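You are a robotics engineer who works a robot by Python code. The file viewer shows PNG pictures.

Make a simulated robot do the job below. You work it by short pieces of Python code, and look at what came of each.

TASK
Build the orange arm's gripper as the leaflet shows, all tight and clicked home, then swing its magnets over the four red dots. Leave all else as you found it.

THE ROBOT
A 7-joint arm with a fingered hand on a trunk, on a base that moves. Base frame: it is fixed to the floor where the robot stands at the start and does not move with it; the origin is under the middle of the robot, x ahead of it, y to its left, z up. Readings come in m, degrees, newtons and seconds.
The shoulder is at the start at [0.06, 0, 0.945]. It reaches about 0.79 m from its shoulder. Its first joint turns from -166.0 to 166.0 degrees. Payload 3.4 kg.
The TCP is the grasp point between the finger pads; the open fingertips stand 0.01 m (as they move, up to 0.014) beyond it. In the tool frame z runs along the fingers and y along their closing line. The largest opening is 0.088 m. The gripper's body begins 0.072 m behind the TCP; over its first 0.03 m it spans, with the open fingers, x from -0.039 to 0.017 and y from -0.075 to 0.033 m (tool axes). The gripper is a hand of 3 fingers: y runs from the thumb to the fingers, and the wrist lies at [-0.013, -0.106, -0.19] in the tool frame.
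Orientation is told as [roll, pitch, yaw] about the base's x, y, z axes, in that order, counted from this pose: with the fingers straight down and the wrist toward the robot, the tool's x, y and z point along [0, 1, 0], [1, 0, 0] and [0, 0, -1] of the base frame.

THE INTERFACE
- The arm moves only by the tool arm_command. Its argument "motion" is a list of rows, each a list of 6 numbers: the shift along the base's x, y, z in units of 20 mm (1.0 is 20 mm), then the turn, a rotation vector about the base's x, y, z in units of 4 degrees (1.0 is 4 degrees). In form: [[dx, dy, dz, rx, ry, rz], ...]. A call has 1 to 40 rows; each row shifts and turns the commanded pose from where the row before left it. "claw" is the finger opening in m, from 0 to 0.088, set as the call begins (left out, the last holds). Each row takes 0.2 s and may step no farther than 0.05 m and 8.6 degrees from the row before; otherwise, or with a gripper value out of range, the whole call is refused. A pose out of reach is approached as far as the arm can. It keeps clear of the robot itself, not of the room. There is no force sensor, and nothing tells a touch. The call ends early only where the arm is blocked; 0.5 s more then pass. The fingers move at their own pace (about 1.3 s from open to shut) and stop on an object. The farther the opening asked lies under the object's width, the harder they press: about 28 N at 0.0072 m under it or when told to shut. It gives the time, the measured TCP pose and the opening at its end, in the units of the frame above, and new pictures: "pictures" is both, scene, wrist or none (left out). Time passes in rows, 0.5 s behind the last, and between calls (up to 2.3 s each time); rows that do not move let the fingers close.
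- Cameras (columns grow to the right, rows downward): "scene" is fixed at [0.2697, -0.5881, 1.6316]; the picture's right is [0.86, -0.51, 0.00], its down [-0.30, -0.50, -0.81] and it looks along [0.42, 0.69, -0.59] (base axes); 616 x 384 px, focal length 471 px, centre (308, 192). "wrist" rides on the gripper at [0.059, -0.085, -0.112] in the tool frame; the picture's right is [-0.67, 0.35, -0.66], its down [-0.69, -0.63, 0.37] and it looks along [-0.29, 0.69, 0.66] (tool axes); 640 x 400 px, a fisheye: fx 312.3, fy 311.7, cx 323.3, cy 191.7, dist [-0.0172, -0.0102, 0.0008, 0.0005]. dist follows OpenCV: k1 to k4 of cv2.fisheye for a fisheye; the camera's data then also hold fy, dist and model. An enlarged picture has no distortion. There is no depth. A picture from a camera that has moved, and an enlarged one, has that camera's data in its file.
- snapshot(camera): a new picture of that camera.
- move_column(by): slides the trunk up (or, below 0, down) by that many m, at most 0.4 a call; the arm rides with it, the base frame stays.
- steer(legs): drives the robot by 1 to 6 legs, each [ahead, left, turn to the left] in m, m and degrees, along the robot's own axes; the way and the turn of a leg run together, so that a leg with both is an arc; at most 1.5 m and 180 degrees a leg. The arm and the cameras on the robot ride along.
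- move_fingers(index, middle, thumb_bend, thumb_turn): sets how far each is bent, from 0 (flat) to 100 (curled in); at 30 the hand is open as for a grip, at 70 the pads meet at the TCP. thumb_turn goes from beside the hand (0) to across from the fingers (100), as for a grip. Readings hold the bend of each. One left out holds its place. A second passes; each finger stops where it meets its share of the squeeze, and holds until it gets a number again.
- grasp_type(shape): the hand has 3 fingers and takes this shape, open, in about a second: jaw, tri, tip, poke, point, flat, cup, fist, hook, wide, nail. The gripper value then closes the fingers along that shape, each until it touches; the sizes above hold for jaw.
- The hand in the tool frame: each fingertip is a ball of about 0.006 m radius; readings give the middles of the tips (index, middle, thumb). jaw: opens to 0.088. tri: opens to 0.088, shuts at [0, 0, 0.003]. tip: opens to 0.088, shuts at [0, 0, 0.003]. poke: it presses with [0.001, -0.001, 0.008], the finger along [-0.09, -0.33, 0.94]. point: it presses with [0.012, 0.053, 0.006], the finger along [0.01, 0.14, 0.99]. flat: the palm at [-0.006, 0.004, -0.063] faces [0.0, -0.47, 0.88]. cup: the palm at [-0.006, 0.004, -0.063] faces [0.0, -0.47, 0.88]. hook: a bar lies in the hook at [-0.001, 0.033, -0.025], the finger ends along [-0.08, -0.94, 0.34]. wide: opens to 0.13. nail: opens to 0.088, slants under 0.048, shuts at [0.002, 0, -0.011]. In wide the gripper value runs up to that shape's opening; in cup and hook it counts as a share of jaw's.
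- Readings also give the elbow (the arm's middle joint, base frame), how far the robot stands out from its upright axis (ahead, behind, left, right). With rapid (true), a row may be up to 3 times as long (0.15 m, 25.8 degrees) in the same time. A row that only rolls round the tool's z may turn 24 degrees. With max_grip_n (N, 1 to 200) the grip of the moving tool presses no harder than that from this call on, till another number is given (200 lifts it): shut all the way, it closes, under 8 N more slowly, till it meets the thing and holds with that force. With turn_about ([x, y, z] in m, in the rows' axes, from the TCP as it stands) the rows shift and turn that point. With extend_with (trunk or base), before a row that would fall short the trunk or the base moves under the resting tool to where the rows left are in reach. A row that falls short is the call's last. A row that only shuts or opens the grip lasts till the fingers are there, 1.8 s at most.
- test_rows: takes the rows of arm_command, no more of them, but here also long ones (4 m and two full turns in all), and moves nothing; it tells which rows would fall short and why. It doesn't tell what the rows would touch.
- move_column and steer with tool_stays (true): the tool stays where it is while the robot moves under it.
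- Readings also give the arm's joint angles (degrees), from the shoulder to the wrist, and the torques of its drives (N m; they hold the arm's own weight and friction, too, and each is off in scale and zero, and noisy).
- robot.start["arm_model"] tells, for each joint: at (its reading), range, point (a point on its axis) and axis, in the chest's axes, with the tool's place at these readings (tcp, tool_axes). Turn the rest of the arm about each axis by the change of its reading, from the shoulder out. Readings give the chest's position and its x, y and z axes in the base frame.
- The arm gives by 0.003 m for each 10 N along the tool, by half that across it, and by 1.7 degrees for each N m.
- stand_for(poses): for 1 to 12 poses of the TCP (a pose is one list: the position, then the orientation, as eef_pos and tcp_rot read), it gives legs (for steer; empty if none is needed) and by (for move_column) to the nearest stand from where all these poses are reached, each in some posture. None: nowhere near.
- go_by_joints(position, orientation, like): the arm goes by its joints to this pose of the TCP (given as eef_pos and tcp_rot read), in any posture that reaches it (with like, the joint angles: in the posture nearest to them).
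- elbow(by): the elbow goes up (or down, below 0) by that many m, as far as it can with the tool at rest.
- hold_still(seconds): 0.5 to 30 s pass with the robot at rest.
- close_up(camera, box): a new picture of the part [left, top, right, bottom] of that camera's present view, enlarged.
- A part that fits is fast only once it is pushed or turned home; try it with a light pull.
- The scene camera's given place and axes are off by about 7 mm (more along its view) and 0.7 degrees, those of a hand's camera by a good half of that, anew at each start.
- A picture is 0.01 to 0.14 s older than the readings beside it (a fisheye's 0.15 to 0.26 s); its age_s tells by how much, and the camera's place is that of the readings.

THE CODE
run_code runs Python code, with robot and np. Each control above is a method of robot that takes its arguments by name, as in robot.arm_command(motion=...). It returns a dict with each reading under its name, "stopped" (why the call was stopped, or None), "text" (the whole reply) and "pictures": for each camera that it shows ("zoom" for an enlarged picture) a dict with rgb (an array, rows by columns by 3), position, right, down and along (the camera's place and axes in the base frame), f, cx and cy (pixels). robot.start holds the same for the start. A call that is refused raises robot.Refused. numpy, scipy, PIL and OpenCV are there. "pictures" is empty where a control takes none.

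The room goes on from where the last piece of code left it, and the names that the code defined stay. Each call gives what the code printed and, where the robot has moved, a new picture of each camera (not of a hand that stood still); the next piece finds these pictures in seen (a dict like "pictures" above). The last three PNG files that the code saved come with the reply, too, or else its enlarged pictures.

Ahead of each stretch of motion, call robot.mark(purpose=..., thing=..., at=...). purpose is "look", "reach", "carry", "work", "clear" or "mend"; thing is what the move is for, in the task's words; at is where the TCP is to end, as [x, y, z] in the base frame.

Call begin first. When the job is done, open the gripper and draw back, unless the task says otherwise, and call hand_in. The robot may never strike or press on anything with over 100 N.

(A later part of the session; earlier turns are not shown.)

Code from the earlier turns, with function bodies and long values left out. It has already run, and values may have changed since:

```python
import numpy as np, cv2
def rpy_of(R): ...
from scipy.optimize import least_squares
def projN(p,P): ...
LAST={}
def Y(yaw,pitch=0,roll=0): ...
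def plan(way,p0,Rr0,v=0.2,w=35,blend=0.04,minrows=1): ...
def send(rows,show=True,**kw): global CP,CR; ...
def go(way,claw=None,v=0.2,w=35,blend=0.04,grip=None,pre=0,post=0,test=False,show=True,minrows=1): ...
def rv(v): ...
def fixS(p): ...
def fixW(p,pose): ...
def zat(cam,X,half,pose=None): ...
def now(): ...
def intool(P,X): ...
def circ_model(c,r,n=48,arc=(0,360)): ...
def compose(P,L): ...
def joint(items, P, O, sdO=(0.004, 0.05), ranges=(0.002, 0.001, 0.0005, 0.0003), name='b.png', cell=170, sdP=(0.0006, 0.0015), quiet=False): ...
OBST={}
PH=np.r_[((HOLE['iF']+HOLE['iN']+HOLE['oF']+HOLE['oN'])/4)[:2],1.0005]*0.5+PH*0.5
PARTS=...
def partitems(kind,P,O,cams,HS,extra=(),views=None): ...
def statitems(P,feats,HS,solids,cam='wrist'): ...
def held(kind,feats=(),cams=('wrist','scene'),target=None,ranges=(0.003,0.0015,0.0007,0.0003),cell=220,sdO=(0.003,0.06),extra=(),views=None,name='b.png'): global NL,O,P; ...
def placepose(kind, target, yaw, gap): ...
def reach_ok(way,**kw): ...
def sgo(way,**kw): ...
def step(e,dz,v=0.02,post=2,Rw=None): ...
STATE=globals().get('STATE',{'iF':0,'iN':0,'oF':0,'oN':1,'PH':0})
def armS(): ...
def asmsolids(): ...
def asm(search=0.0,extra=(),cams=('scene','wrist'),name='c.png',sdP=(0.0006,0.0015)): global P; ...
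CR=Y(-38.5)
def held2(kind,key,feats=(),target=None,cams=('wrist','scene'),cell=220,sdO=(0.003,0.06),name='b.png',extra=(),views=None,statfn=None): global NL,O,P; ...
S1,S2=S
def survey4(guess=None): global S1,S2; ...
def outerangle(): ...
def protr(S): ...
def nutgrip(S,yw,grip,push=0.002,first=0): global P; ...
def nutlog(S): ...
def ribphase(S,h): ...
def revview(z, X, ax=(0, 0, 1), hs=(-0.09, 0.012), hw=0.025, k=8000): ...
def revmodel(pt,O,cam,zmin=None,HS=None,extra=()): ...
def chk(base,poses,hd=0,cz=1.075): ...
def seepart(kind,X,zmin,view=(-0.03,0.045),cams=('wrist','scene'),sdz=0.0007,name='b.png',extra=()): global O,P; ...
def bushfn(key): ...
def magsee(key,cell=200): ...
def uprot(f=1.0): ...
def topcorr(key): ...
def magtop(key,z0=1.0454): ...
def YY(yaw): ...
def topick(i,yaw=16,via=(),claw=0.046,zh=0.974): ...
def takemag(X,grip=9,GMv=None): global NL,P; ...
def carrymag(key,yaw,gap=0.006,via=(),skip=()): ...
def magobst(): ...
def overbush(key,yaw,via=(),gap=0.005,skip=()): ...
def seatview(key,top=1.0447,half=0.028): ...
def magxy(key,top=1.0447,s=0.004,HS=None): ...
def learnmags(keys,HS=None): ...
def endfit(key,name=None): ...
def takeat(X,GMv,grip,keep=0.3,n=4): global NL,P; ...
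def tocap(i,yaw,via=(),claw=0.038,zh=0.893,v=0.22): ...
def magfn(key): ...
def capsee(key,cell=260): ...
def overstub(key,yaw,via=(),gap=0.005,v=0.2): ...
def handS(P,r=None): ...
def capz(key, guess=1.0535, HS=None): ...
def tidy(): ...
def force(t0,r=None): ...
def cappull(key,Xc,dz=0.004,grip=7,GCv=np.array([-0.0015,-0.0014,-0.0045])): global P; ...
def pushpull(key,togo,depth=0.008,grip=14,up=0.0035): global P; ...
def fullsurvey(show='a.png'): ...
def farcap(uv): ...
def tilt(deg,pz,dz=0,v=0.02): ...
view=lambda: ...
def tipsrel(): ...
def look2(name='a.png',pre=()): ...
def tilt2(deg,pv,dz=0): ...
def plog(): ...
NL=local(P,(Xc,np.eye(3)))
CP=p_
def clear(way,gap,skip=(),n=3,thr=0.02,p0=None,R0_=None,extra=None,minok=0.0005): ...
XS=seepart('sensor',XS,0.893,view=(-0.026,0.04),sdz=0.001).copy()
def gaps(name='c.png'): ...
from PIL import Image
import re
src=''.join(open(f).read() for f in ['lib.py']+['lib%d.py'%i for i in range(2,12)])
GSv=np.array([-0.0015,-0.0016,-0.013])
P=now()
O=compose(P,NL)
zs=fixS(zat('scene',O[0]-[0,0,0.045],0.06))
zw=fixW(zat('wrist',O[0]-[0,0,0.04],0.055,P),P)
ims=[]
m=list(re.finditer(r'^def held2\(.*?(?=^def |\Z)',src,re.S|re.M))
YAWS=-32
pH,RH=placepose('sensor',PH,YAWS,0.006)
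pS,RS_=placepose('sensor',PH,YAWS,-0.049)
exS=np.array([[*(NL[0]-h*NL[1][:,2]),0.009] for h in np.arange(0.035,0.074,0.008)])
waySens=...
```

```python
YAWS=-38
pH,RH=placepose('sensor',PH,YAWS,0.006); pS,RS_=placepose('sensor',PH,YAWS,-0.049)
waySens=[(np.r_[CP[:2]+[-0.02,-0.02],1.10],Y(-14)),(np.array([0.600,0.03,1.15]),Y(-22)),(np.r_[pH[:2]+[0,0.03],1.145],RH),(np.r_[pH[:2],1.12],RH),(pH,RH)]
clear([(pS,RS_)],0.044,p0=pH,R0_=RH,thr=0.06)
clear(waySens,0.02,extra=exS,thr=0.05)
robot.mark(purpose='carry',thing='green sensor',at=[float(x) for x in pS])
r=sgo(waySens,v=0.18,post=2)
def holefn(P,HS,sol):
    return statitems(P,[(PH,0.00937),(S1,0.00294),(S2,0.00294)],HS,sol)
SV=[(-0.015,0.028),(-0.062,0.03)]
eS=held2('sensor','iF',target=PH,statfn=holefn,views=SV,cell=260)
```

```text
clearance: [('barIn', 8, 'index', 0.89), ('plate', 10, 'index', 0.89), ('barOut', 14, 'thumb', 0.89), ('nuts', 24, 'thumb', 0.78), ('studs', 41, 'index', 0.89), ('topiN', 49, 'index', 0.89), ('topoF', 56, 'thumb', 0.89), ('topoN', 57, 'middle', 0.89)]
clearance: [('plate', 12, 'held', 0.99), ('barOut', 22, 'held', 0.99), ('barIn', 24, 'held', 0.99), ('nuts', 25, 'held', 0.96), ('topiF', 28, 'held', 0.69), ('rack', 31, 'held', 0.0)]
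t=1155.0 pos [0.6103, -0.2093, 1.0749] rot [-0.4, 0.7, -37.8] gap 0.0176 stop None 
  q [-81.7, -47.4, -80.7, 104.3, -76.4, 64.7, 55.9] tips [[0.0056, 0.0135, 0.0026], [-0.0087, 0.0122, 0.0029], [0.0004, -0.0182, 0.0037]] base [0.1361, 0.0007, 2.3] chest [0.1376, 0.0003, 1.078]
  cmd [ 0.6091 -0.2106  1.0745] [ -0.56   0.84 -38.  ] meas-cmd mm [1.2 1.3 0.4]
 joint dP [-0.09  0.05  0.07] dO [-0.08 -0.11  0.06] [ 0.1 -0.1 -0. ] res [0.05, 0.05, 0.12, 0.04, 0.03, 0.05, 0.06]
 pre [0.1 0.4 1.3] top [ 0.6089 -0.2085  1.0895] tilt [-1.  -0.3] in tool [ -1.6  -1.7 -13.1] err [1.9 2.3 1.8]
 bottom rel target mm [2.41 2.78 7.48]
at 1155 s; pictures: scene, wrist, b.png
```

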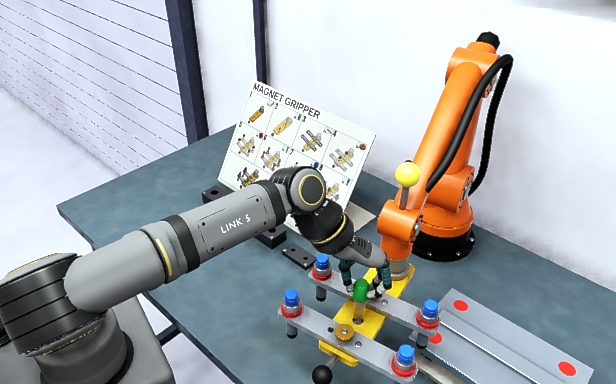

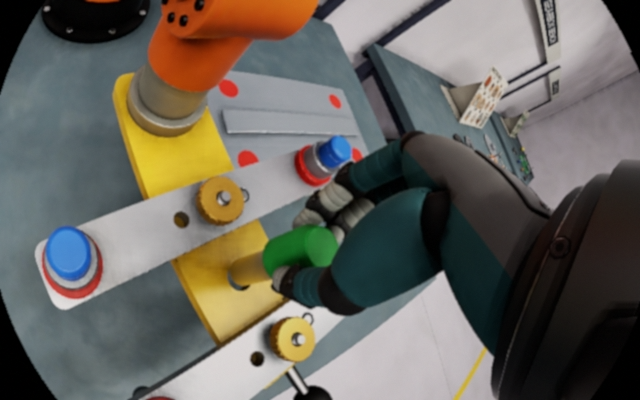

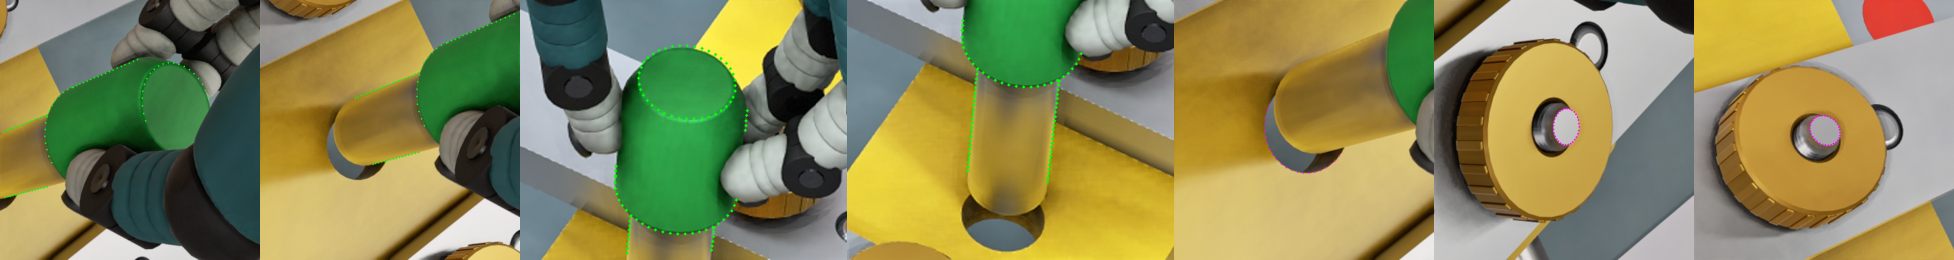

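```python
def wzoom(u,v,h):
    return fixW(robot.close_up(camera='wrist',box=[int(u-h),int(v-h),int(u+h),int(v+h)])['pictures']['zoom'],P)
DW4=[wzoom(u,v,26) for u,v in ((228,88),(335,101),(248,159),(355,154))]
Image.fromarray(np.hstack([cv2.resize(z['rgb'],(250,250)) for z in DW4])).save('c.png')
def holefn(P,HS,sol):
    return statitems(P,[(PH,0.00937),(S1,0.00294),(S2,0.00294)],HS,sol)+statitems(P,[(PH,0.00937)],HS,sol,'scene')
r=step(eS*0.8,-0.0055,Rw=uprot(0.8))
eS=held2('sensor','iF',target=PH,statfn=lambda P,HS,sol: statitems(P,[(PH,0.00937),(S1,0.00294),(S2,0.00294)],HS,sol),views=SV,cell=260)
```

```text
t 1156.3 [0.6072, -0.2123, 1.0682] err [-0.9  0.2 -0.8] [[0.0045, 0.0142, 0.0028], [-0.0087, 0.0122, 0.0029], [-0.0001, -0.0178, 0.0023]] None
 joint dP [-0.07  0.02  0.04] dO [ 0.01 -0.04  0.01] [-0.   0.   0.9] res [0.1, 0.12, 0.08, 0.04, 0.02, 0.06, 0.05]
 pre [1.9 0.2 0.7] top [ 0.6063 -0.2129  1.083 ] tilt [ 0.4 -0.4] in tool [ -1.6  -1.9 -13.4] err [ 0.3 -0.3  0.5]
 bottom rel target mm [-2.06 -1.46  0.97]
at 1156 s; pictures: scene, wrist, c.png, b.png
```

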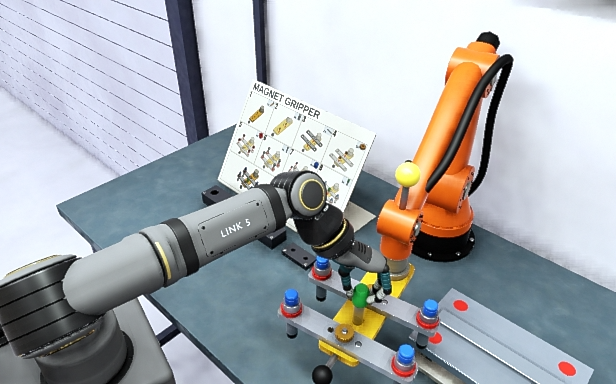

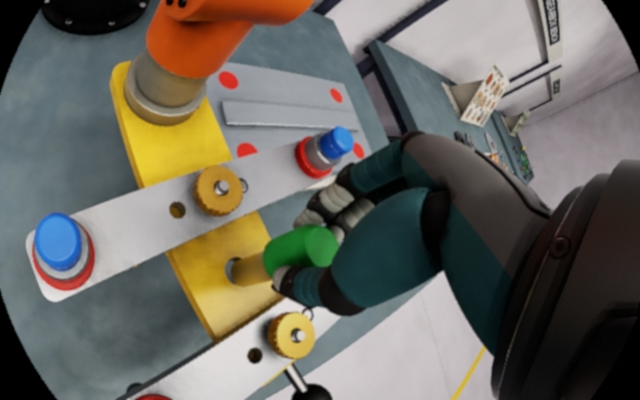

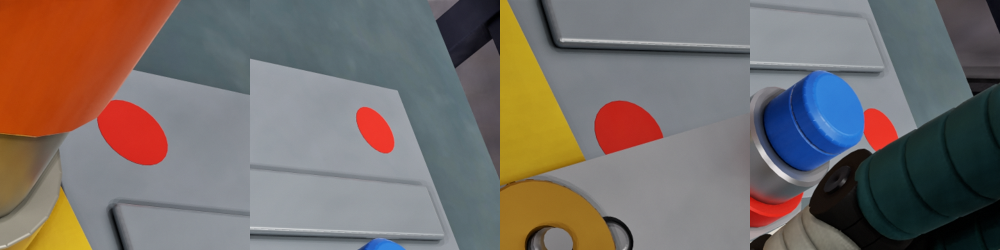

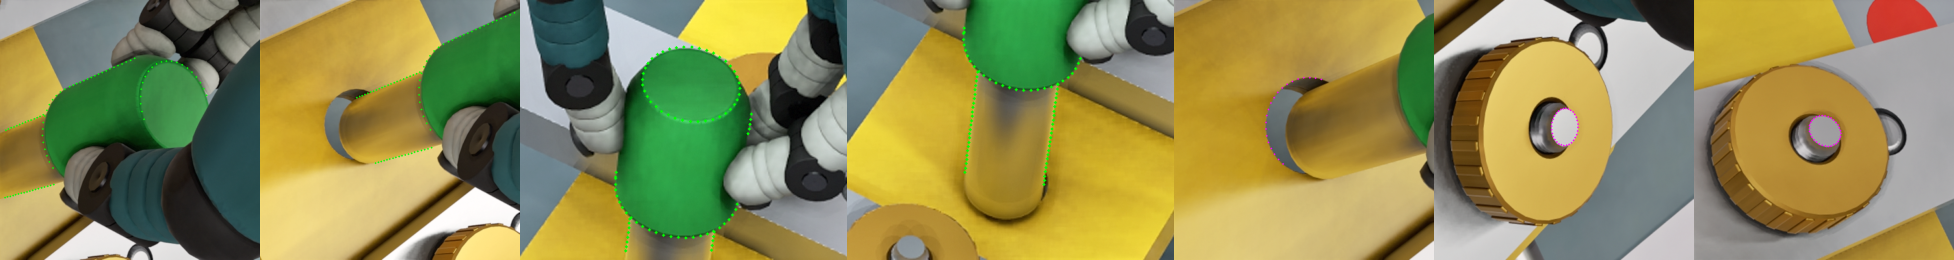

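```python
def holefn(P,HS,sol): return statitems(P,[(PH,0.00937),(S1,0.00294),(S2,0.00294)],HS,sol)
r=step(eS*0.6,0.0,post=2)
eS=held2('sensor','iF',target=PH,statfn=holefn,views=SV,cell=260)
```

```text
t 1157.1 [0.6092, -0.2129, 1.069] err [-0.1 -1.2  0. ] [[0.0045, 0.0142, 0.0028], [-0.0102, 0.0132, 0.0033], [-0.0001, -0.0178, 0.0023]] None
 joint dP [-0.02  0.    0.02] dO [-0.03 -0.04  0.08] [-0.  -0.1 -4.5] res [0.06, 0.04, 0.1, 0.03, 0.03, 0.05, 0.04]
 pre [0.3 0.3 0.1] top [ 0.6076 -0.2116  1.0839] tilt [1.1 0.4] in tool [ -1.2  -1.8 -14.2] err [ 0.  -0.1  0.7]
 bottom rel target mm [-1.78 -1.3   1.87]
at 1157 s; pictures: scene, wrist, b.png
```

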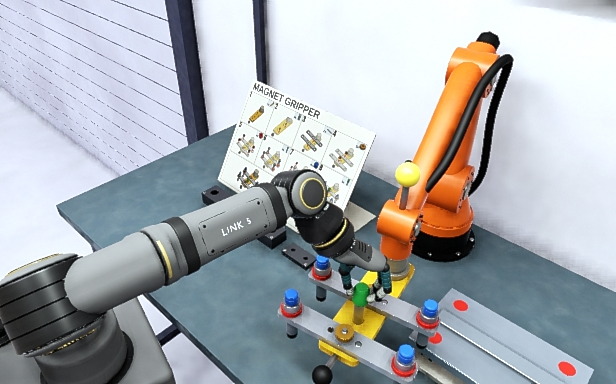

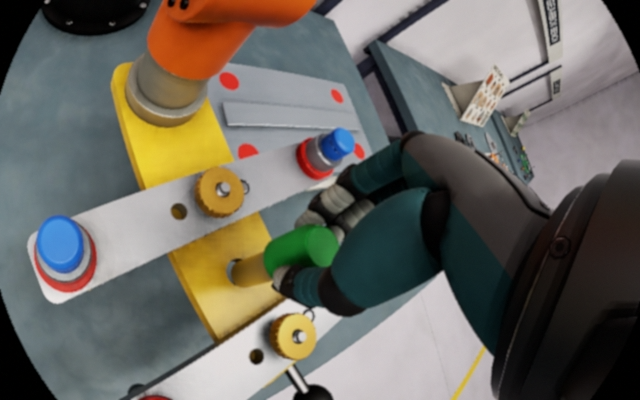

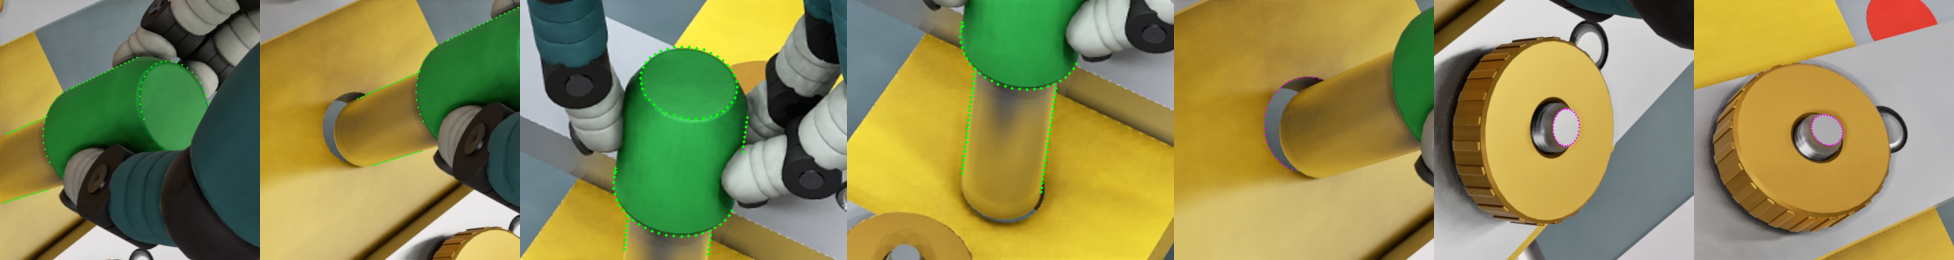

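```python
r=step(eS*0.6,-0.0005,post=2,Rw=uprot(0.4))
eS=held2('sensor','iF',target=PH,statfn=holefn,views=SV,cell=260)
```

```text
t 1157.8 [0.6091, -0.2129, 1.069] err [-0.8 -1.9  0.5] [[0.0045, 0.0142, 0.0028], [-0.0102, 0.0132, 0.0033], [-0.001, -0.018, 0.002]] None
 joint dP [-0.02 -0.    0.01] dO [-0.04 -0.02  0.01] [-0.1 -0.  -4.3] res [0.04, 0.03, 0.09, 0.05, 0.03, 0.05, 0.04]
 pre [0.4 0.2 0.2] top [ 0.6073 -0.2121  1.0839] tilt [1.2 0.1] in tool [ -1.7  -1.8 -14.2] err [-0.5 -0.8  1.2]
 bottom rel target mm [-2.22 -1.38  1.94]
at 1158 s; pictures: scene, wrist, b.png
```

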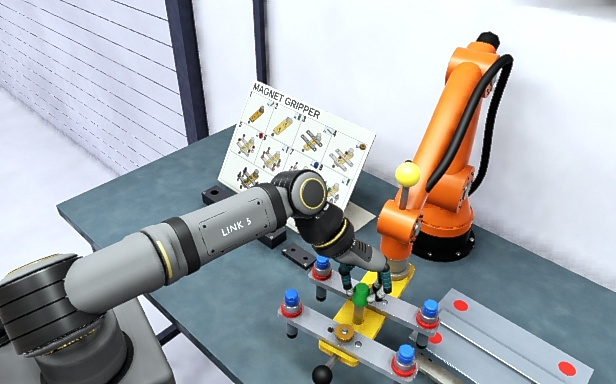

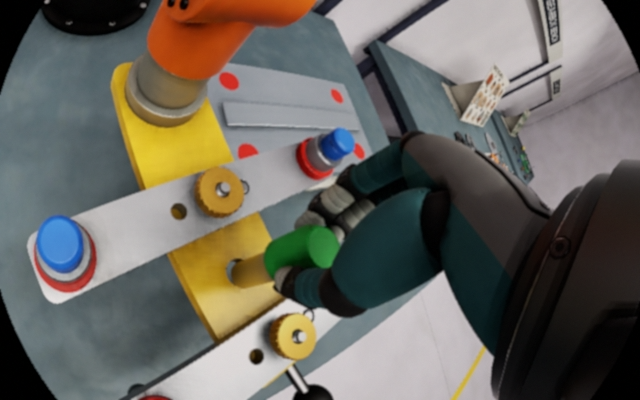

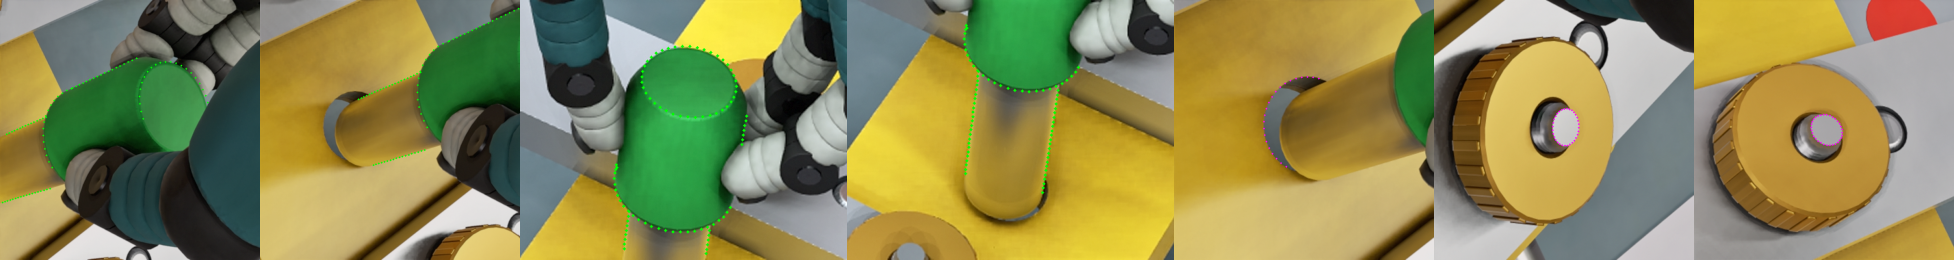

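```python
r=step(np.array([-0.0011,-0.0005,0]),-0.0003,post=2)
eS=held2('sensor','iF',target=PH,statfn=holefn,views=SV,cell=260)
```

```text
t 1158.5 [0.6098, -0.2115, 1.0701] err [-1.2 -1.   1.9] [[0.0045, 0.0142, 0.0028], [-0.0102, 0.0132, 0.0033], [-0.001, -0.018, 0.002]] None
 joint dP [ 0.03 -0.01 -0.01] dO [0.02 0.01 0.03] [-0.1 -0.  -4.8] res [0.04, 0.02, 0.14, 0.06, 0.02, 0.06, 0.04]
 pre [ 0.6 -0.  -0.3] top [ 0.6082 -0.2118  1.0835] tilt [1.4 0.3] in tool [ -1.6  -1.7 -14.2] err [-0.9 -1.1  1.1]
 bottom rel target mm [-1.62 -1.46  1.54]
at 1159 s; pictures: scene, wrist, b.png
```

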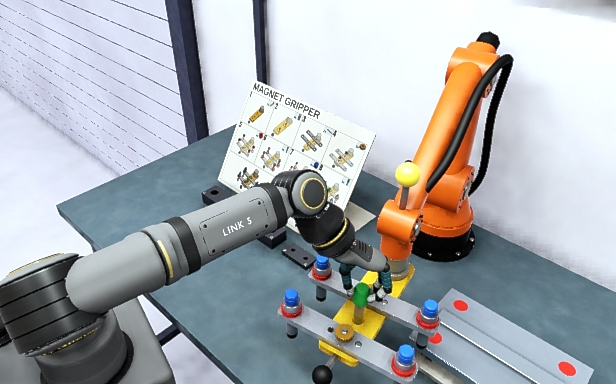

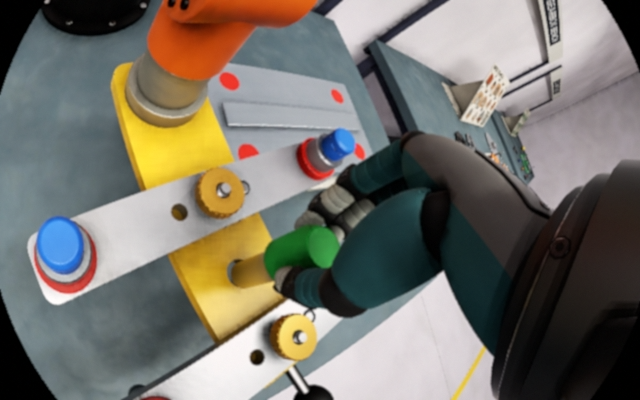

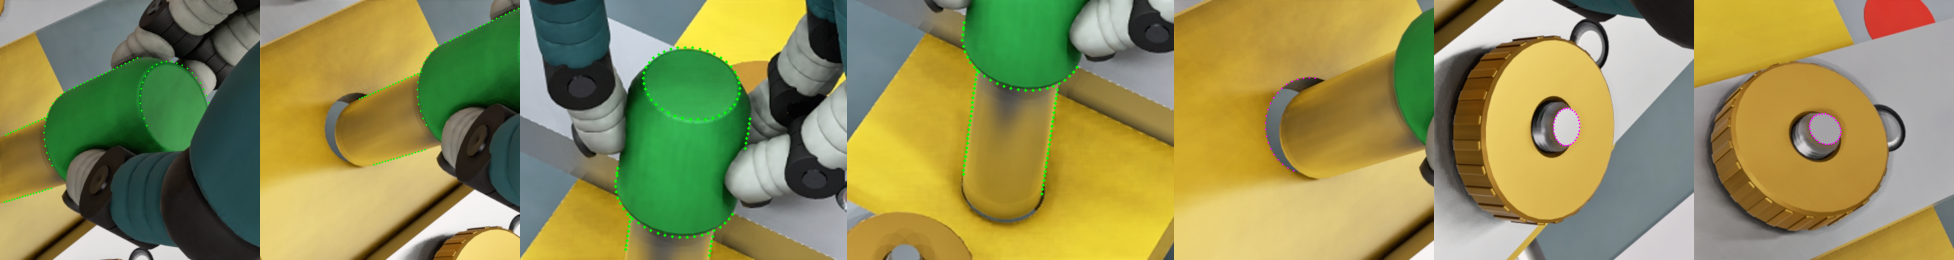

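```python
r=step(np.array([-0.0011,-0.0011,0]),-0.0003,post=2)
eS=held2('sensor','iF',target=PH,statfn=holefn,views=SV,cell=260)
```

```text
t 1159.2 [0.6117, -0.2117, 1.0692] err [-0.4 -2.3  1.3] [[0.005, 0.0129, 0.004], [-0.0102, 0.0132, 0.0033], [-0.001, -0.018, 0.002]] None
 joint dP [ 0.02 -0.04 -0.05] dO [-0.01 -0.01  0.04] [0.1 0.  4.2] res [0.04, 0.03, 0.12, 0.06, 0.03, 0.06, 0.05]
 pre [ 0.4  0.6 -0.7] top [ 0.6102 -0.2114  1.0829] tilt [1.4 0.2] in tool [ -1.6  -1.7 -14.2] err [ 0.  -1.8  0.8]
 bottom rel target mm [ 0.38 -0.93  0.96]
at 1159 s; pictures: scene, wrist, b.png
```

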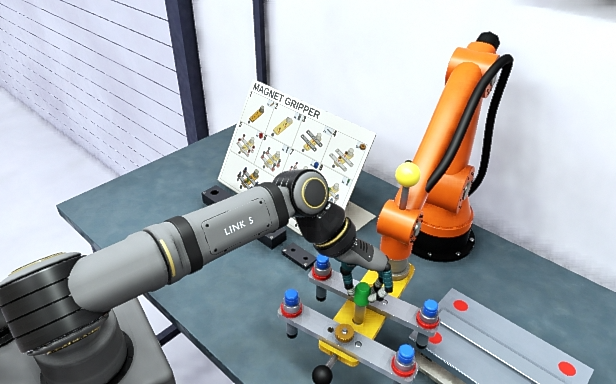

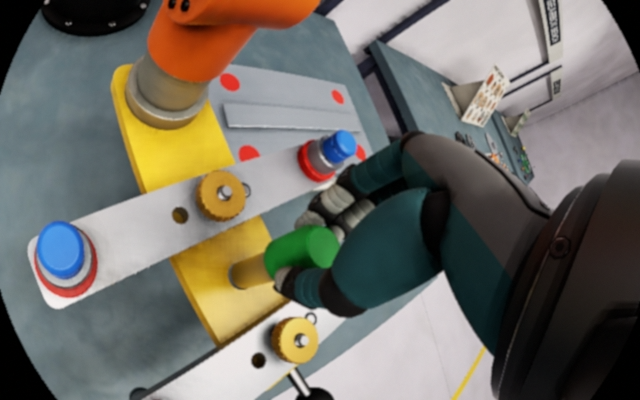

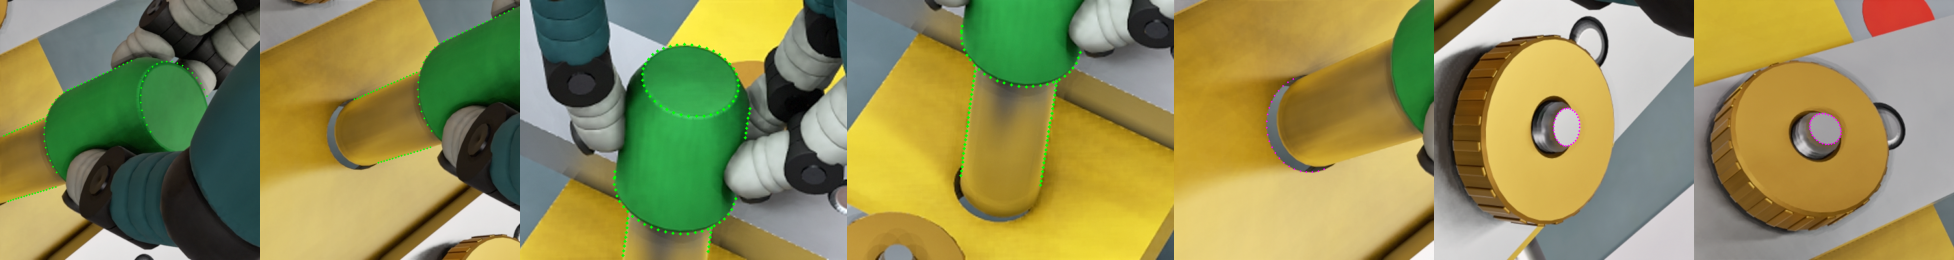

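```python
r=step(np.array([0.0003,0.0,0]),-0.006,v=0.015,post=2)
PARTS['sensor']['zmin']=1.003
eS=held2('sensor','iF',target=PH,statfn=holefn,views=SV,cell=260)
```

```text
t 1160.5 [0.612, -0.212, 1.065] err [ 0.2 -2.6  3.1] [[0.0045, 0.0031, 0.0007], [-0.0091, 0.0136, 0.0045], [0.0007, -0.0116, 0.0007]] None
 joint dP [-0.01  0.    0.01] dO [-0.18 -0.46 -0.26] [ 0.5 -0.1 -0. ] res [0.21, 0.18, 0.24, 0.29, 0.03, 0.05, 0.04]
 pre [-0.   1.3  0.2] top [ 0.6077 -0.2107  1.0809] tilt [0.9 1.9] in tool [ -3.7  -4.  -15.9] err [ 0.9 -0.8  2.9]
 bottom rel target mm [-1.35 -2.66 -1.08]
at 1161 s; pictures: scene, wrist, b.png
```

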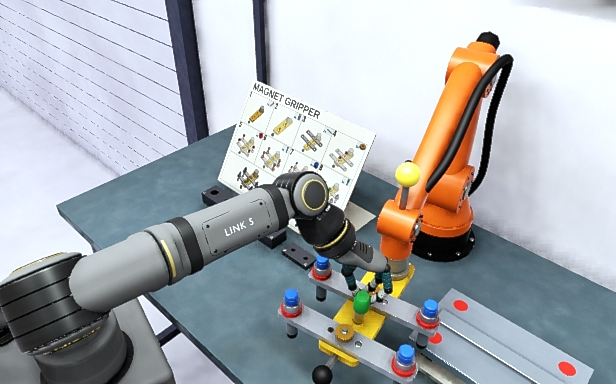

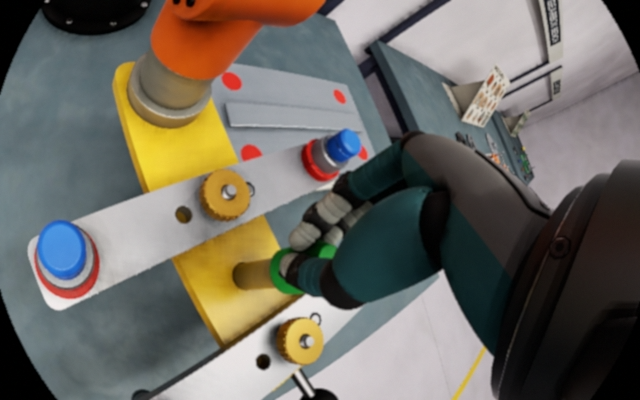

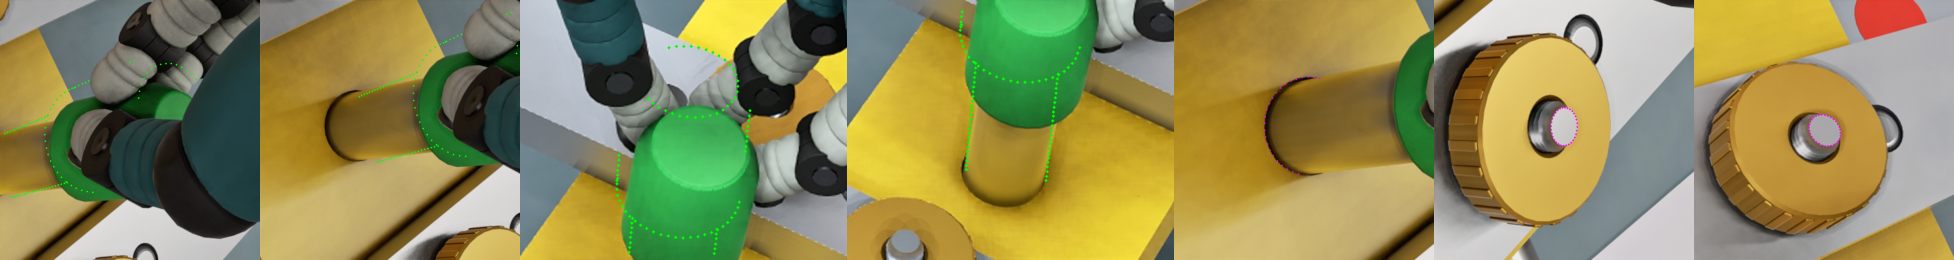

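```python
Xg=PH+[0,-0.008,0.045]
zs=fixS(zat('scene',Xg,0.06)); zw=fixW(zat('wrist',Xg,0.06,P),P)
im=np.zeros((640,640+1027,3),'u1'); im[:,:640]=zw['rgb']; im[:,640:]=cv2.resize(zs['rgb'],(1027,640),interpolation=cv2.INTER_CUBIC)
Image.fromarray((255*(im/255.)**0.8).astype('u1')).save('a.png')
print(LAST['text'][:1200])
```

```text
time_s: 1160.5
eef_pos: [0.612, -0.212, 1.065]
tcp_rot: [-1.1, 1.1, -37.8]
finger_gap: 0.0119
shape: jaw
bend: [72.0, 63.0, 64.0, 100.0]
fingertips: [[0.0045, 0.0031, 0.0007], [-0.0091, 0.0136, 0.0045], [0.0007, -0.0116, 0.0007]]
joint angles: [-82.8, -47.4, -82.7, 104.4, -77.0, 63.9, 56.1]
joint torques: [0.18, 5.27, 3.31, -3.22, -0.24, 0.13, -0.08]
elbow: [0.2145, -0.1877, 1.2575]
joints allow a turn about the tool's z of: [100.0, -120.0]
trunk travel left (down, up): [-0.551, 0.039]
robot x, y, heading: [0.1361, 0.0007, 2.3]
stands out: [0.503, 0.279, 0.273, 0.273]
chest position: [0.1375, 0.0005, 1.0781]
chest axes: [[0.9992, 0.04, 0.0005], [-0.04, 0.9992, -0.0002], [-0.0005, 0.0002, 1.0]]
at 1161 s; pictures: a.png
```

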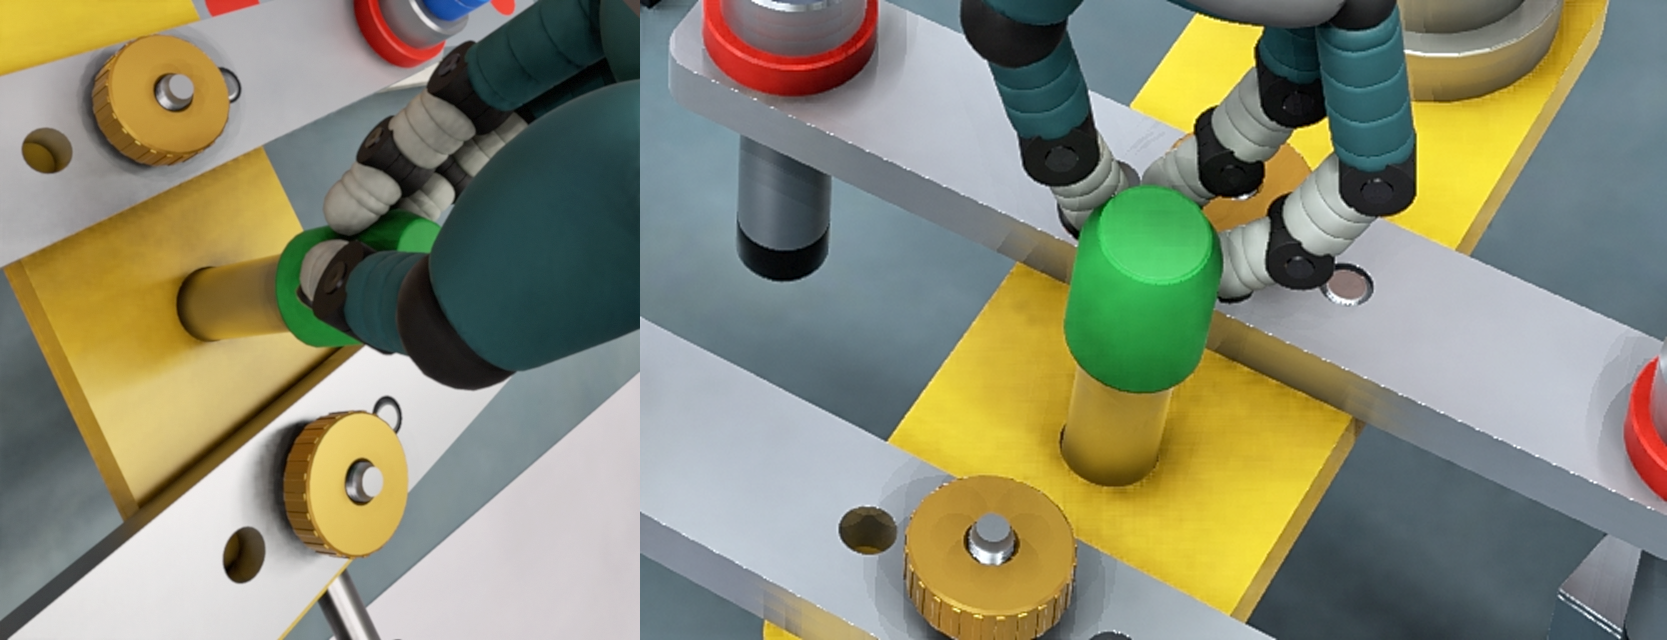

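```python
def greenmask(z):
    a=z['rgb'].astype('f4'); return (a[...,1]>a[...,0]*1.25+8)&(a[...,1]>a[...,2]*1.25+8)
gm=greenmask(zs); n_,lab=cv2.connectedComponents(gm.astype('u1')); gm=lab==np.argmax(np.bincount(lab[lab>0]))
cnt=max(cv2.findContours(gm.astype('u1'),cv2.RETR_EXTERNAL,cv2.CHAIN_APPROX_NONE)[0],key=len)[:,0].astype(float)
def sens_pose(x):
    a=np.array([x[0],x[1],np.sqrt(1-x[0]**2-x[1]**2)]); c=np.cross([0,0,1.],a); R=rv(c/max(np.linalg.norm(c),1e-9)*np.arcsin(np.linalg.norm(c)))
    return (PH+a*(0.0815-x[2]),R)
def hullpts(z,O_):
    Q=np.vstack([circ_model([0,0,h],r_,60)[0] for r_,h in ((0.010,0),(0.013,-0.005),(0.013,-0.0325))])
    return cv2.convexHull(projN(z,O_[0]+Q@O_[1].T).astype('f4'))
def fres(x):
    h=hullpts(zs,sens_pose(x)); return np.array([cv2.pointPolygonTest(h,(float(u),float(v)),True) for u,v in cnt[::4]])
best=min((least_squares(fres,[tx,ty,d],x_scale=[.05,.05,.003],diff_step=1e-2,loss='soft_l1') for tx,ty,d in ((-0.05,-0.15,0.004),(-0.02,-0.1,0.008),(-0.1,-0.2,0.002))),key=lambda s:s.cost)
print(best.x,np.degrees(np.arcsin(best.x[:2])),best.cost)
O=sens_pose(best.x)
HS=handS(P)
for k in range(2):
    it=partitems('sensor',P,O,['wrist','scene'],HS,[],SV)+holefn(P,HS,[(O,PARTS['sensor']['cyl'],-0.0006)]+asmsolids())+statitems(P,[(PH,0.00937)],HS,[(O,PARTS['sensor']['cyl'],-0.0006)],'scene')
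    P,O=joint(it,P,O,ranges=(0.002,0.001,0.0005,0.0003),sdO=(0.003,0.06),cell=260)
print(O[0],np.degrees(np.arcsin(O[1][:2,2])),'bot',(O[0]-0.0815*O[1][:,2]-PH)*1000,'in tool',intool(P,O[0])*1000, 'axis in tool',O[1][:,2]@P[1])
for h in (0.005,0.01,0.015,0.02,0.025,0.03): print(h,(intool(P,O[0]-h*O[1][:,2])*1000).round(1))
```

```text
[-0.0857 -0.1642  0.0036] [-4.9177 -9.4485] 36.54255793961574
 joint dP [-0.02  0.01  0.02] dO [ 1.5   1.43 -2.21] [-0.8  1.1 -1.1] res [0.09, 0.15, 0.05, 0.05, 0.03, 0.05, 0.04]
 joint dP [0.07 0.01 0.05] dO [ 1.22  1.43 -2.15] [-0.9  1.3 -1.9] res [0.05, 0.04, 0.11, 0.1, 0.03, 0.05, 0.06, 0.05]
[ 0.6039 -0.2207  1.0727] [-2.9984 -7.5089] bot [ 0.3152  0.7237 -8.5297] in tool [-13.8309  -0.6838  -7.5404] axis in tool [-0.1543  0.0192 -0.9878]
0.005 [-13.1  -0.8  -2.6]
0.01 [-12.3  -0.9   2.3]
0.015 [-11.5  -1.    7.3]
0.02 [-10.7  -1.1  12.2]
0.025 [-10.   -1.2  17.2]
0.03 [-9.2 -1.3 22.1]
at 1161 s; pictures: none, as the robot has not moved
```

```python
for k in range(3):
    it=partitems('sensor',P,O,['wrist','scene'],HS,[],SV)+holefn(P,HS,[(O,PARTS['sensor']['cyl'],-0.0006)]+asmsolids())+statitems(P,[(PH,0.00937)],HS,[(O,PARTS['sensor']['cyl'],-0.0006)],'scene')
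    P,O=joint(it,P,O,ranges=(0.002,0.001,0.0005,0.0003),sdO=(0.003,0.06),cell=300,name='c.png')
    print(O[0],np.degrees(np.arcsin(O[1][:2,2])),'bot',(O[0]-0.0815*O[1][:,2]-PH)*1000,'in tool',intool(P,O[0])*1000, 'axis in tool',O[1][:,2]@P[1])
Image.open('c.png').crop((0,0,1400,300)).save('a.png')
```

```text
joint dP [0.04 0.   0.03] dO [0.1  0.15 0.12] [-0.3 -0.3  2.7] res [0.06, 0.06, 0.07, 0.08, 0.04, 0.07, 0.08]
[ 0.604  -0.2206  1.0728] [-2.9384 -7.3743] bot [ 0.3293  0.6854 -8.4432] in tool [-13.6822  -0.7339  -7.6265] axis in tool [-0.152   0.0181 -0.9882]
 joint dP [-0.01  0.   -0.  ] dO [-0.02 -0.09 -0.05] [-0.  -0.2  1.6] res [0.07, 0.06, 0.1, 0.1, 0.02, 0.06, 0.07]
[ 0.604  -0.2207  1.0727] [-2.9395 -7.4201] bot [ 0.3121  0.662  -8.4833] in tool [-13.76    -0.6906  -7.5773] axis in tool [-0.1528  0.0183 -0.9881]
 joint dP [ 0.04 -0.02 -0.02] dO [0.05 0.12 0.05] [ 0.   0.4 -2.7] res [0.06, 0.06, 0.07, 0.08, 0.03, 0.08, 0.08]
[ 0.604  -0.2206  1.0728] [-2.9071 -7.3296] bot [ 0.3149  0.6528 -8.4542] in tool [-13.6479  -0.7757  -7.643 ] axis in tool [-0.1513  0.0174 -0.9883]
at 1161 s; pictures: a.png
```

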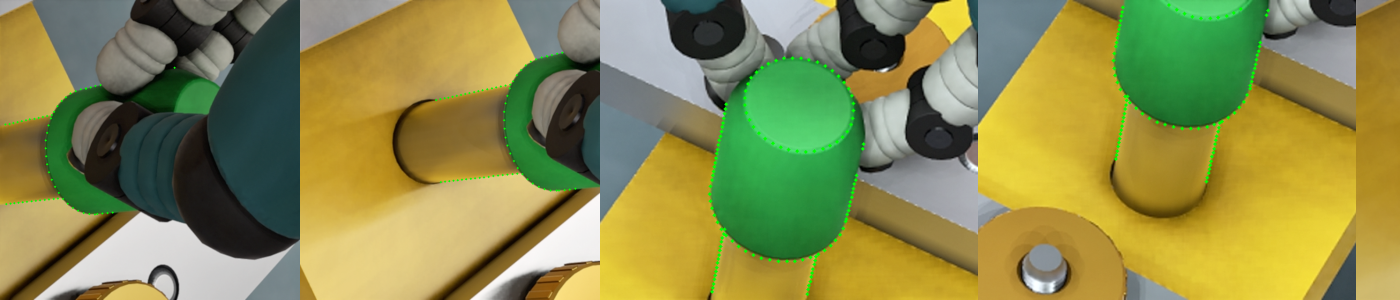

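```python
robot.mark(purpose='mend',thing='green sensor',at=[float(x) for x in CP])
r=send([[0]*6]*4,claw=0.044)
P=now()
zs=fixS(zat('scene',Xg,0.06)); zw=fixW(zat('wrist',Xg,0.06,P),P)
im=np.zeros((500,500+802,3),'u1'); im[:,:500]=cv2.resize(zw['rgb'],(500,500)); im[:,500:]=cv2.resize(zs['rgb'],(802,500),interpolation=cv2.INTER_CUBIC)
Image.fromarray((255*(im/255.)**0.8).astype('u1')).save('a.png')
```

```text
t=1162.3 pos [0.6113, -0.2111, 1.0638] rot [-1.1, 1.1, -37.8] gap 0.0432 stop None 
  q [-82.7, -47.4, -82.8, 104.4, -77.1, 63.8, 56.2] tips [[0.0049, 0.029, 0.0039], [-0.0086, 0.0278, 0.0031], [-0.0001, -0.0291, 0.0024]] base [0.1361, 0.0007, 2.3] chest [0.1376, 0.0003, 1.078]
  cmd [ 0.6118 -0.2094  1.0619] [ -0.84   1.04 -38.01] meas-cmd mm [-0.5 -1.7  1.9]
at 1162 s; pictures: scene, wrist, a.png
```

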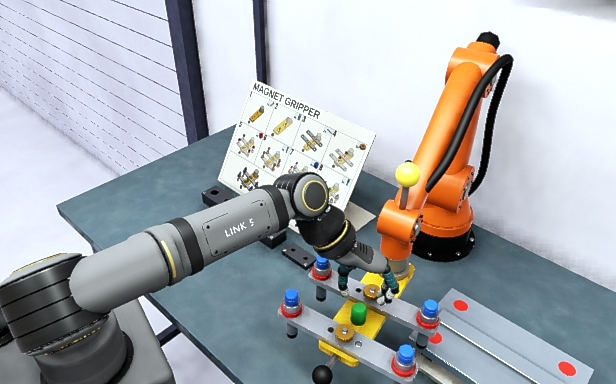

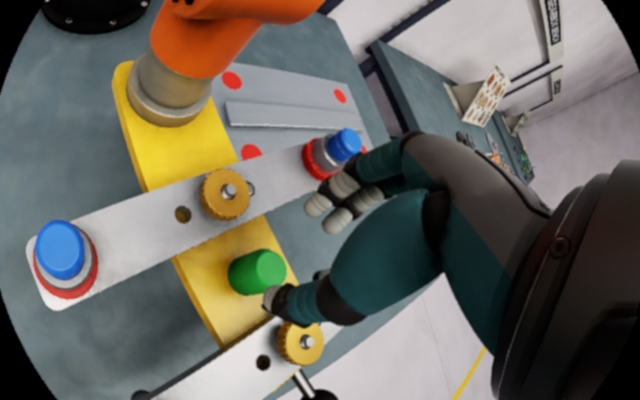

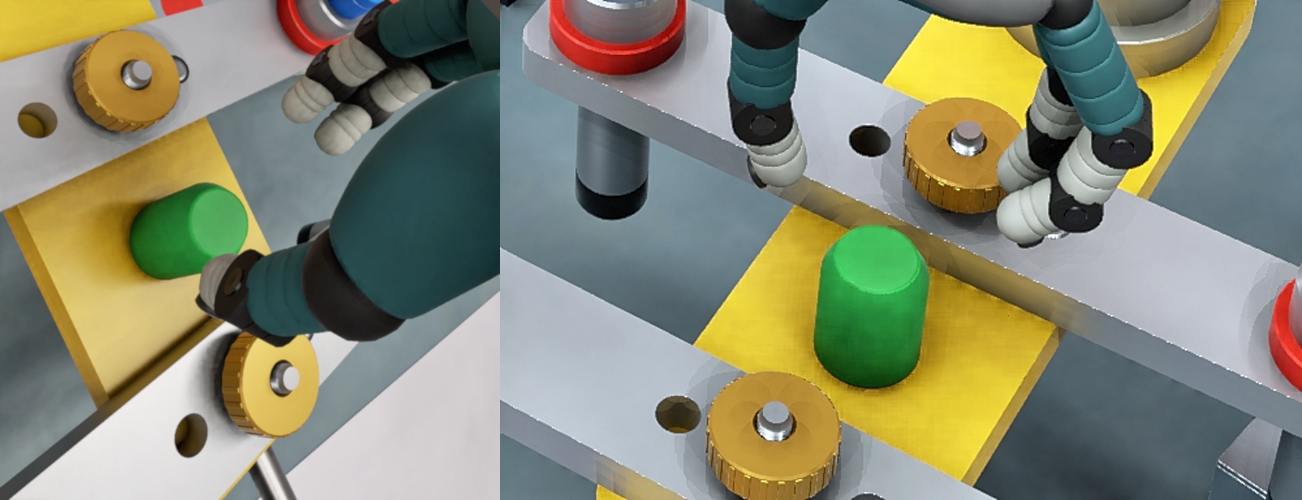

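```python
STATE['PH']=1
asm()
def sensz(name='b.png'):
    global P,O
    O=(PH+[0,0,0.034],np.eye(3)); HS=np.vstack([handS(P),armS()]); PARTS['sensor']['zmin']=1.0
    sv=PARTS['sensor']['cyl']; PARTS['sensor']['cyl']=sv[:1]
    try:
        for k in range(3):
            it=partitems('sensor',P,O,['wrist'],handS(P),asmsolids(),[(-0.016,0.028)])+partitems('sensor',P,O,['scene'],HS,asmsolids(),[(-0.016,0.028)])+statitems(P,[(S1,0.00294),(S2,0.00294)],handS(P),[])
            P,O=joint(it,P,O,sdO=(np.array([.001,.001,.002]),np.array([.01,.01,.004])),ranges=(0.002,0.001,0.0005,0.0003) if k==0 else (0.001,0.0005,0.0003),cell=300,name=name,quiet=k<2)
    finally: PARTS['sensor']['cyl']=sv
    print(' sensor top rel PH mm',((O[0]-PH)*1000).round(2),'tilt',np.degrees(O[1][:2,2]).round(1)); return O[0].copy()
XS1=sensz()
zS0=fixS(zat('scene',PH+[0,0,0.014],0.026))
Image.fromarray(zS0['rgb']).save('a.png')
```

```text
asm PH [ 0.6078 -0.2107] DIR 26.95 moved mm [-0.02  0.14] deg 0.24 n 5 5
 joint dP [0.01 0.01 0.01] dO [-0.01 -0.01 -0.01] [ 0. -0.  0.] res [0.04, 0.11, 0.04, 0.03]
 sensor top rel PH mm [-0.04 -0.07 33.82] tilt [-0.2 -0.1]
at 1162 s; pictures: c.png, b.png, a.png
```

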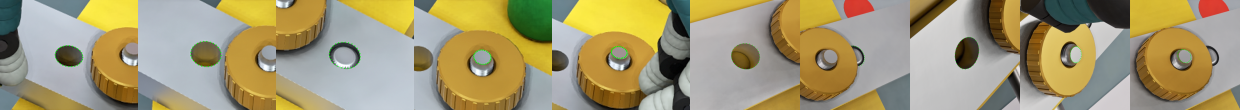

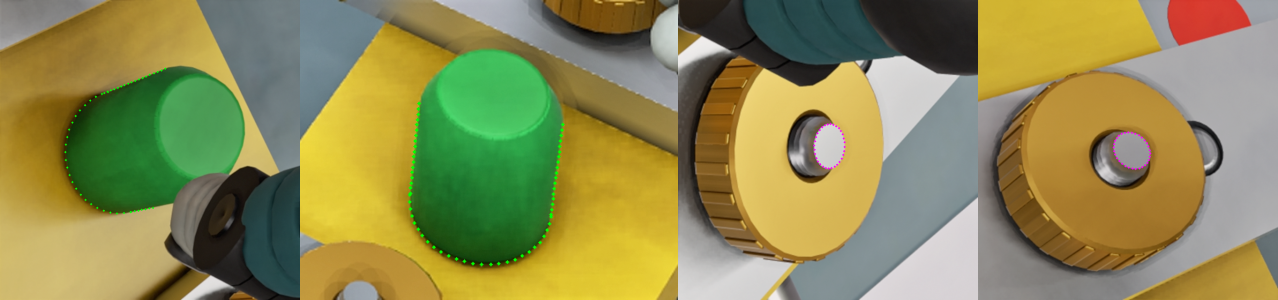

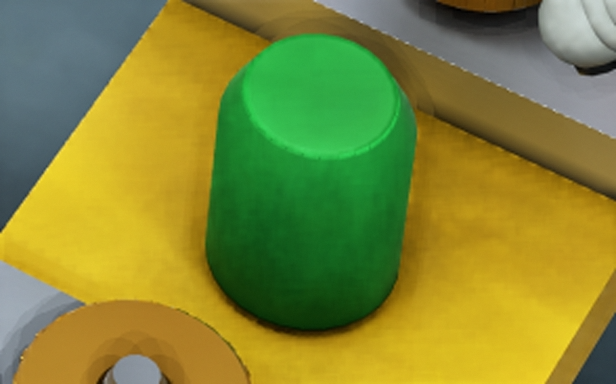

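```python
RP=Y(-38); tp=XS1+[0,0,0.009]-RP@np.array([-0.002,0.0005,0])
print(tp,P[0]-CP)
robot.mark(purpose='work',thing='green sensor (press home)',at=[float(tp[0]),float(tp[1]),float(tp[2]-0.0013)])
tgt=tp+[-0.0003,0.0003,0.003]
clear([(tgt,RP)],0.0,thr=0.03)
r=sgo([(np.r_[tgt[:2],CP[2]-0.006],RP),(tgt,RP)],v=0.025,claw=0.0,grip=25,pre=1,post=2,blend=0.004)
T0=r['joint torques']
P=now(); XS1=sensz(); print('in tool',(intool(P,XS1)*1000).round(1),'err',((P[0]-CP)*1000).round(1))
```

```text
[ 0.6086 -0.2089  1.0433] [ 0.0011 -0.0014  0.0018]
clearance: [('nuts', 29, 'middle', 0.75)]
t=1165.7 pos [0.6078, -0.2092, 1.0471] rot [0.2, 0.1, -37.9] gap 0.0 stop None 
  q [-80.6, -48.7, -82.9, 108.6, -80.0, 60.8, 59.5] tips [[0.0049, -0.0019, 0.002], [-0.0102, 0.0005, 0.0019], [-0.0012, 0.0021, -0.0005]] base [0.1361, 0.0007, 2.3] chest [0.1375, 0.0003, 1.078]
  cmd [ 0.6083 -0.2086  1.0463] [ -0.   0. -38.] meas-cmd mm [-0.5 -0.6  0.8]
 joint dP [0. 0. 0.] dO [-0.   -0.01 -0.01] [ 0. -0.  0.] res [0.08, 0.08, 0.05, 0.04]
 sensor top rel PH mm [ 0.13 -0.05 33.75] tilt [-0.1 -0.1]
in tool [-2.3 -0.3 13.3] err [ 1.2 -0.5  1.3]
at 1166 s; pictures: scene, wrist, b.png
```

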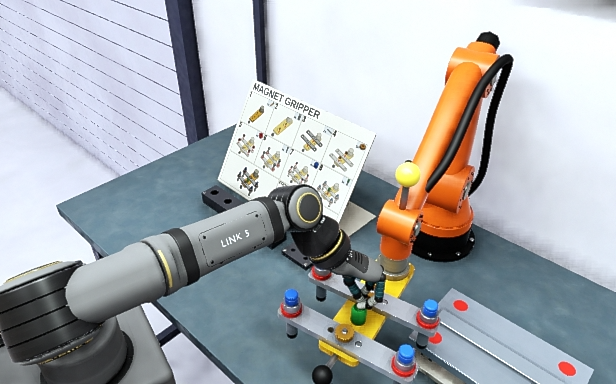

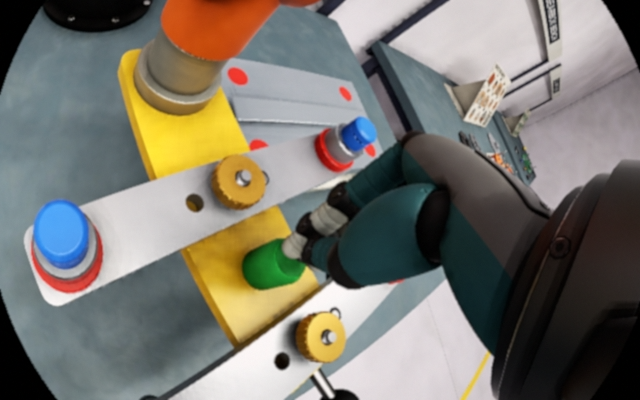

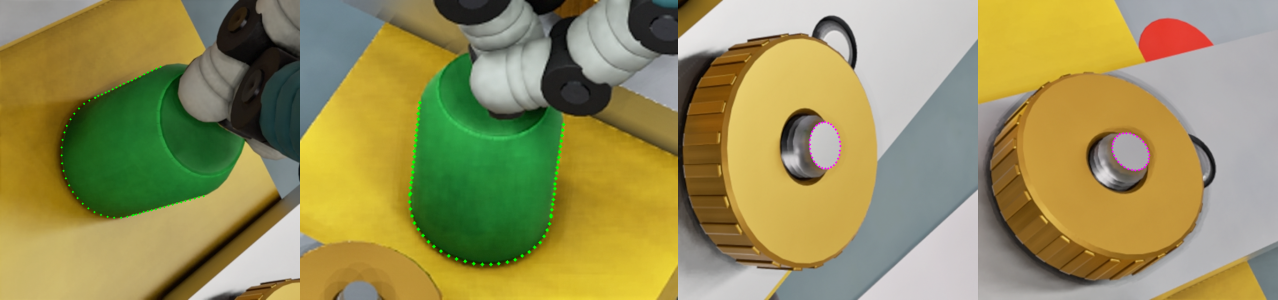

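```python
r=go([CP+[0,0,-0.0165]],v=0.02,post=2)
print(force(T0)); P=now(); XS2=sensz()
zS1=fixS(zat('scene',PH+[0,0,0.014],0.026))
Image.fromarray(np.hstack([zS0['rgb'],zS1['rgb']])).save('a.png')
```

```text
t=1167.6 pos [0.6082, -0.2097, 1.04] rot [0.3, -0.4, -37.9] gap 0.0 stop None 
  q [-80.7, -48.6, -84.1, 109.6, -81.2, 59.2, 60.7] tips [[0.0055, -0.0033, 0.0022], [-0.0102, 0.0004, 0.0005], [-0.0024, 0.0013, -0.0011]] base [0.1361, 0.0007, 2.3] chest [0.135, 0.0017, 1.0785]
  cmd [ 0.6083 -0.2086  1.0298] [ -0.   0. -38.] meas-cmd mm [-0.1 -1.1 10.2]
(array([  0.4,   2.5, -20.7]), array([  nan, -21.2, -18.5, -23.3, -25.2, -18.3,   nan]))
 joint dP [ 0. -0.  0.] dO [0.01 0.   0.  ] [-0.  0. -0.] res [0.06, 0.05, 0.05, 0.03]
 sensor top rel PH mm [ 0.01  0.04 32.83] tilt [ 0.1 -0. ]
at 1168 s; pictures: scene, wrist, b.png, a.png
```

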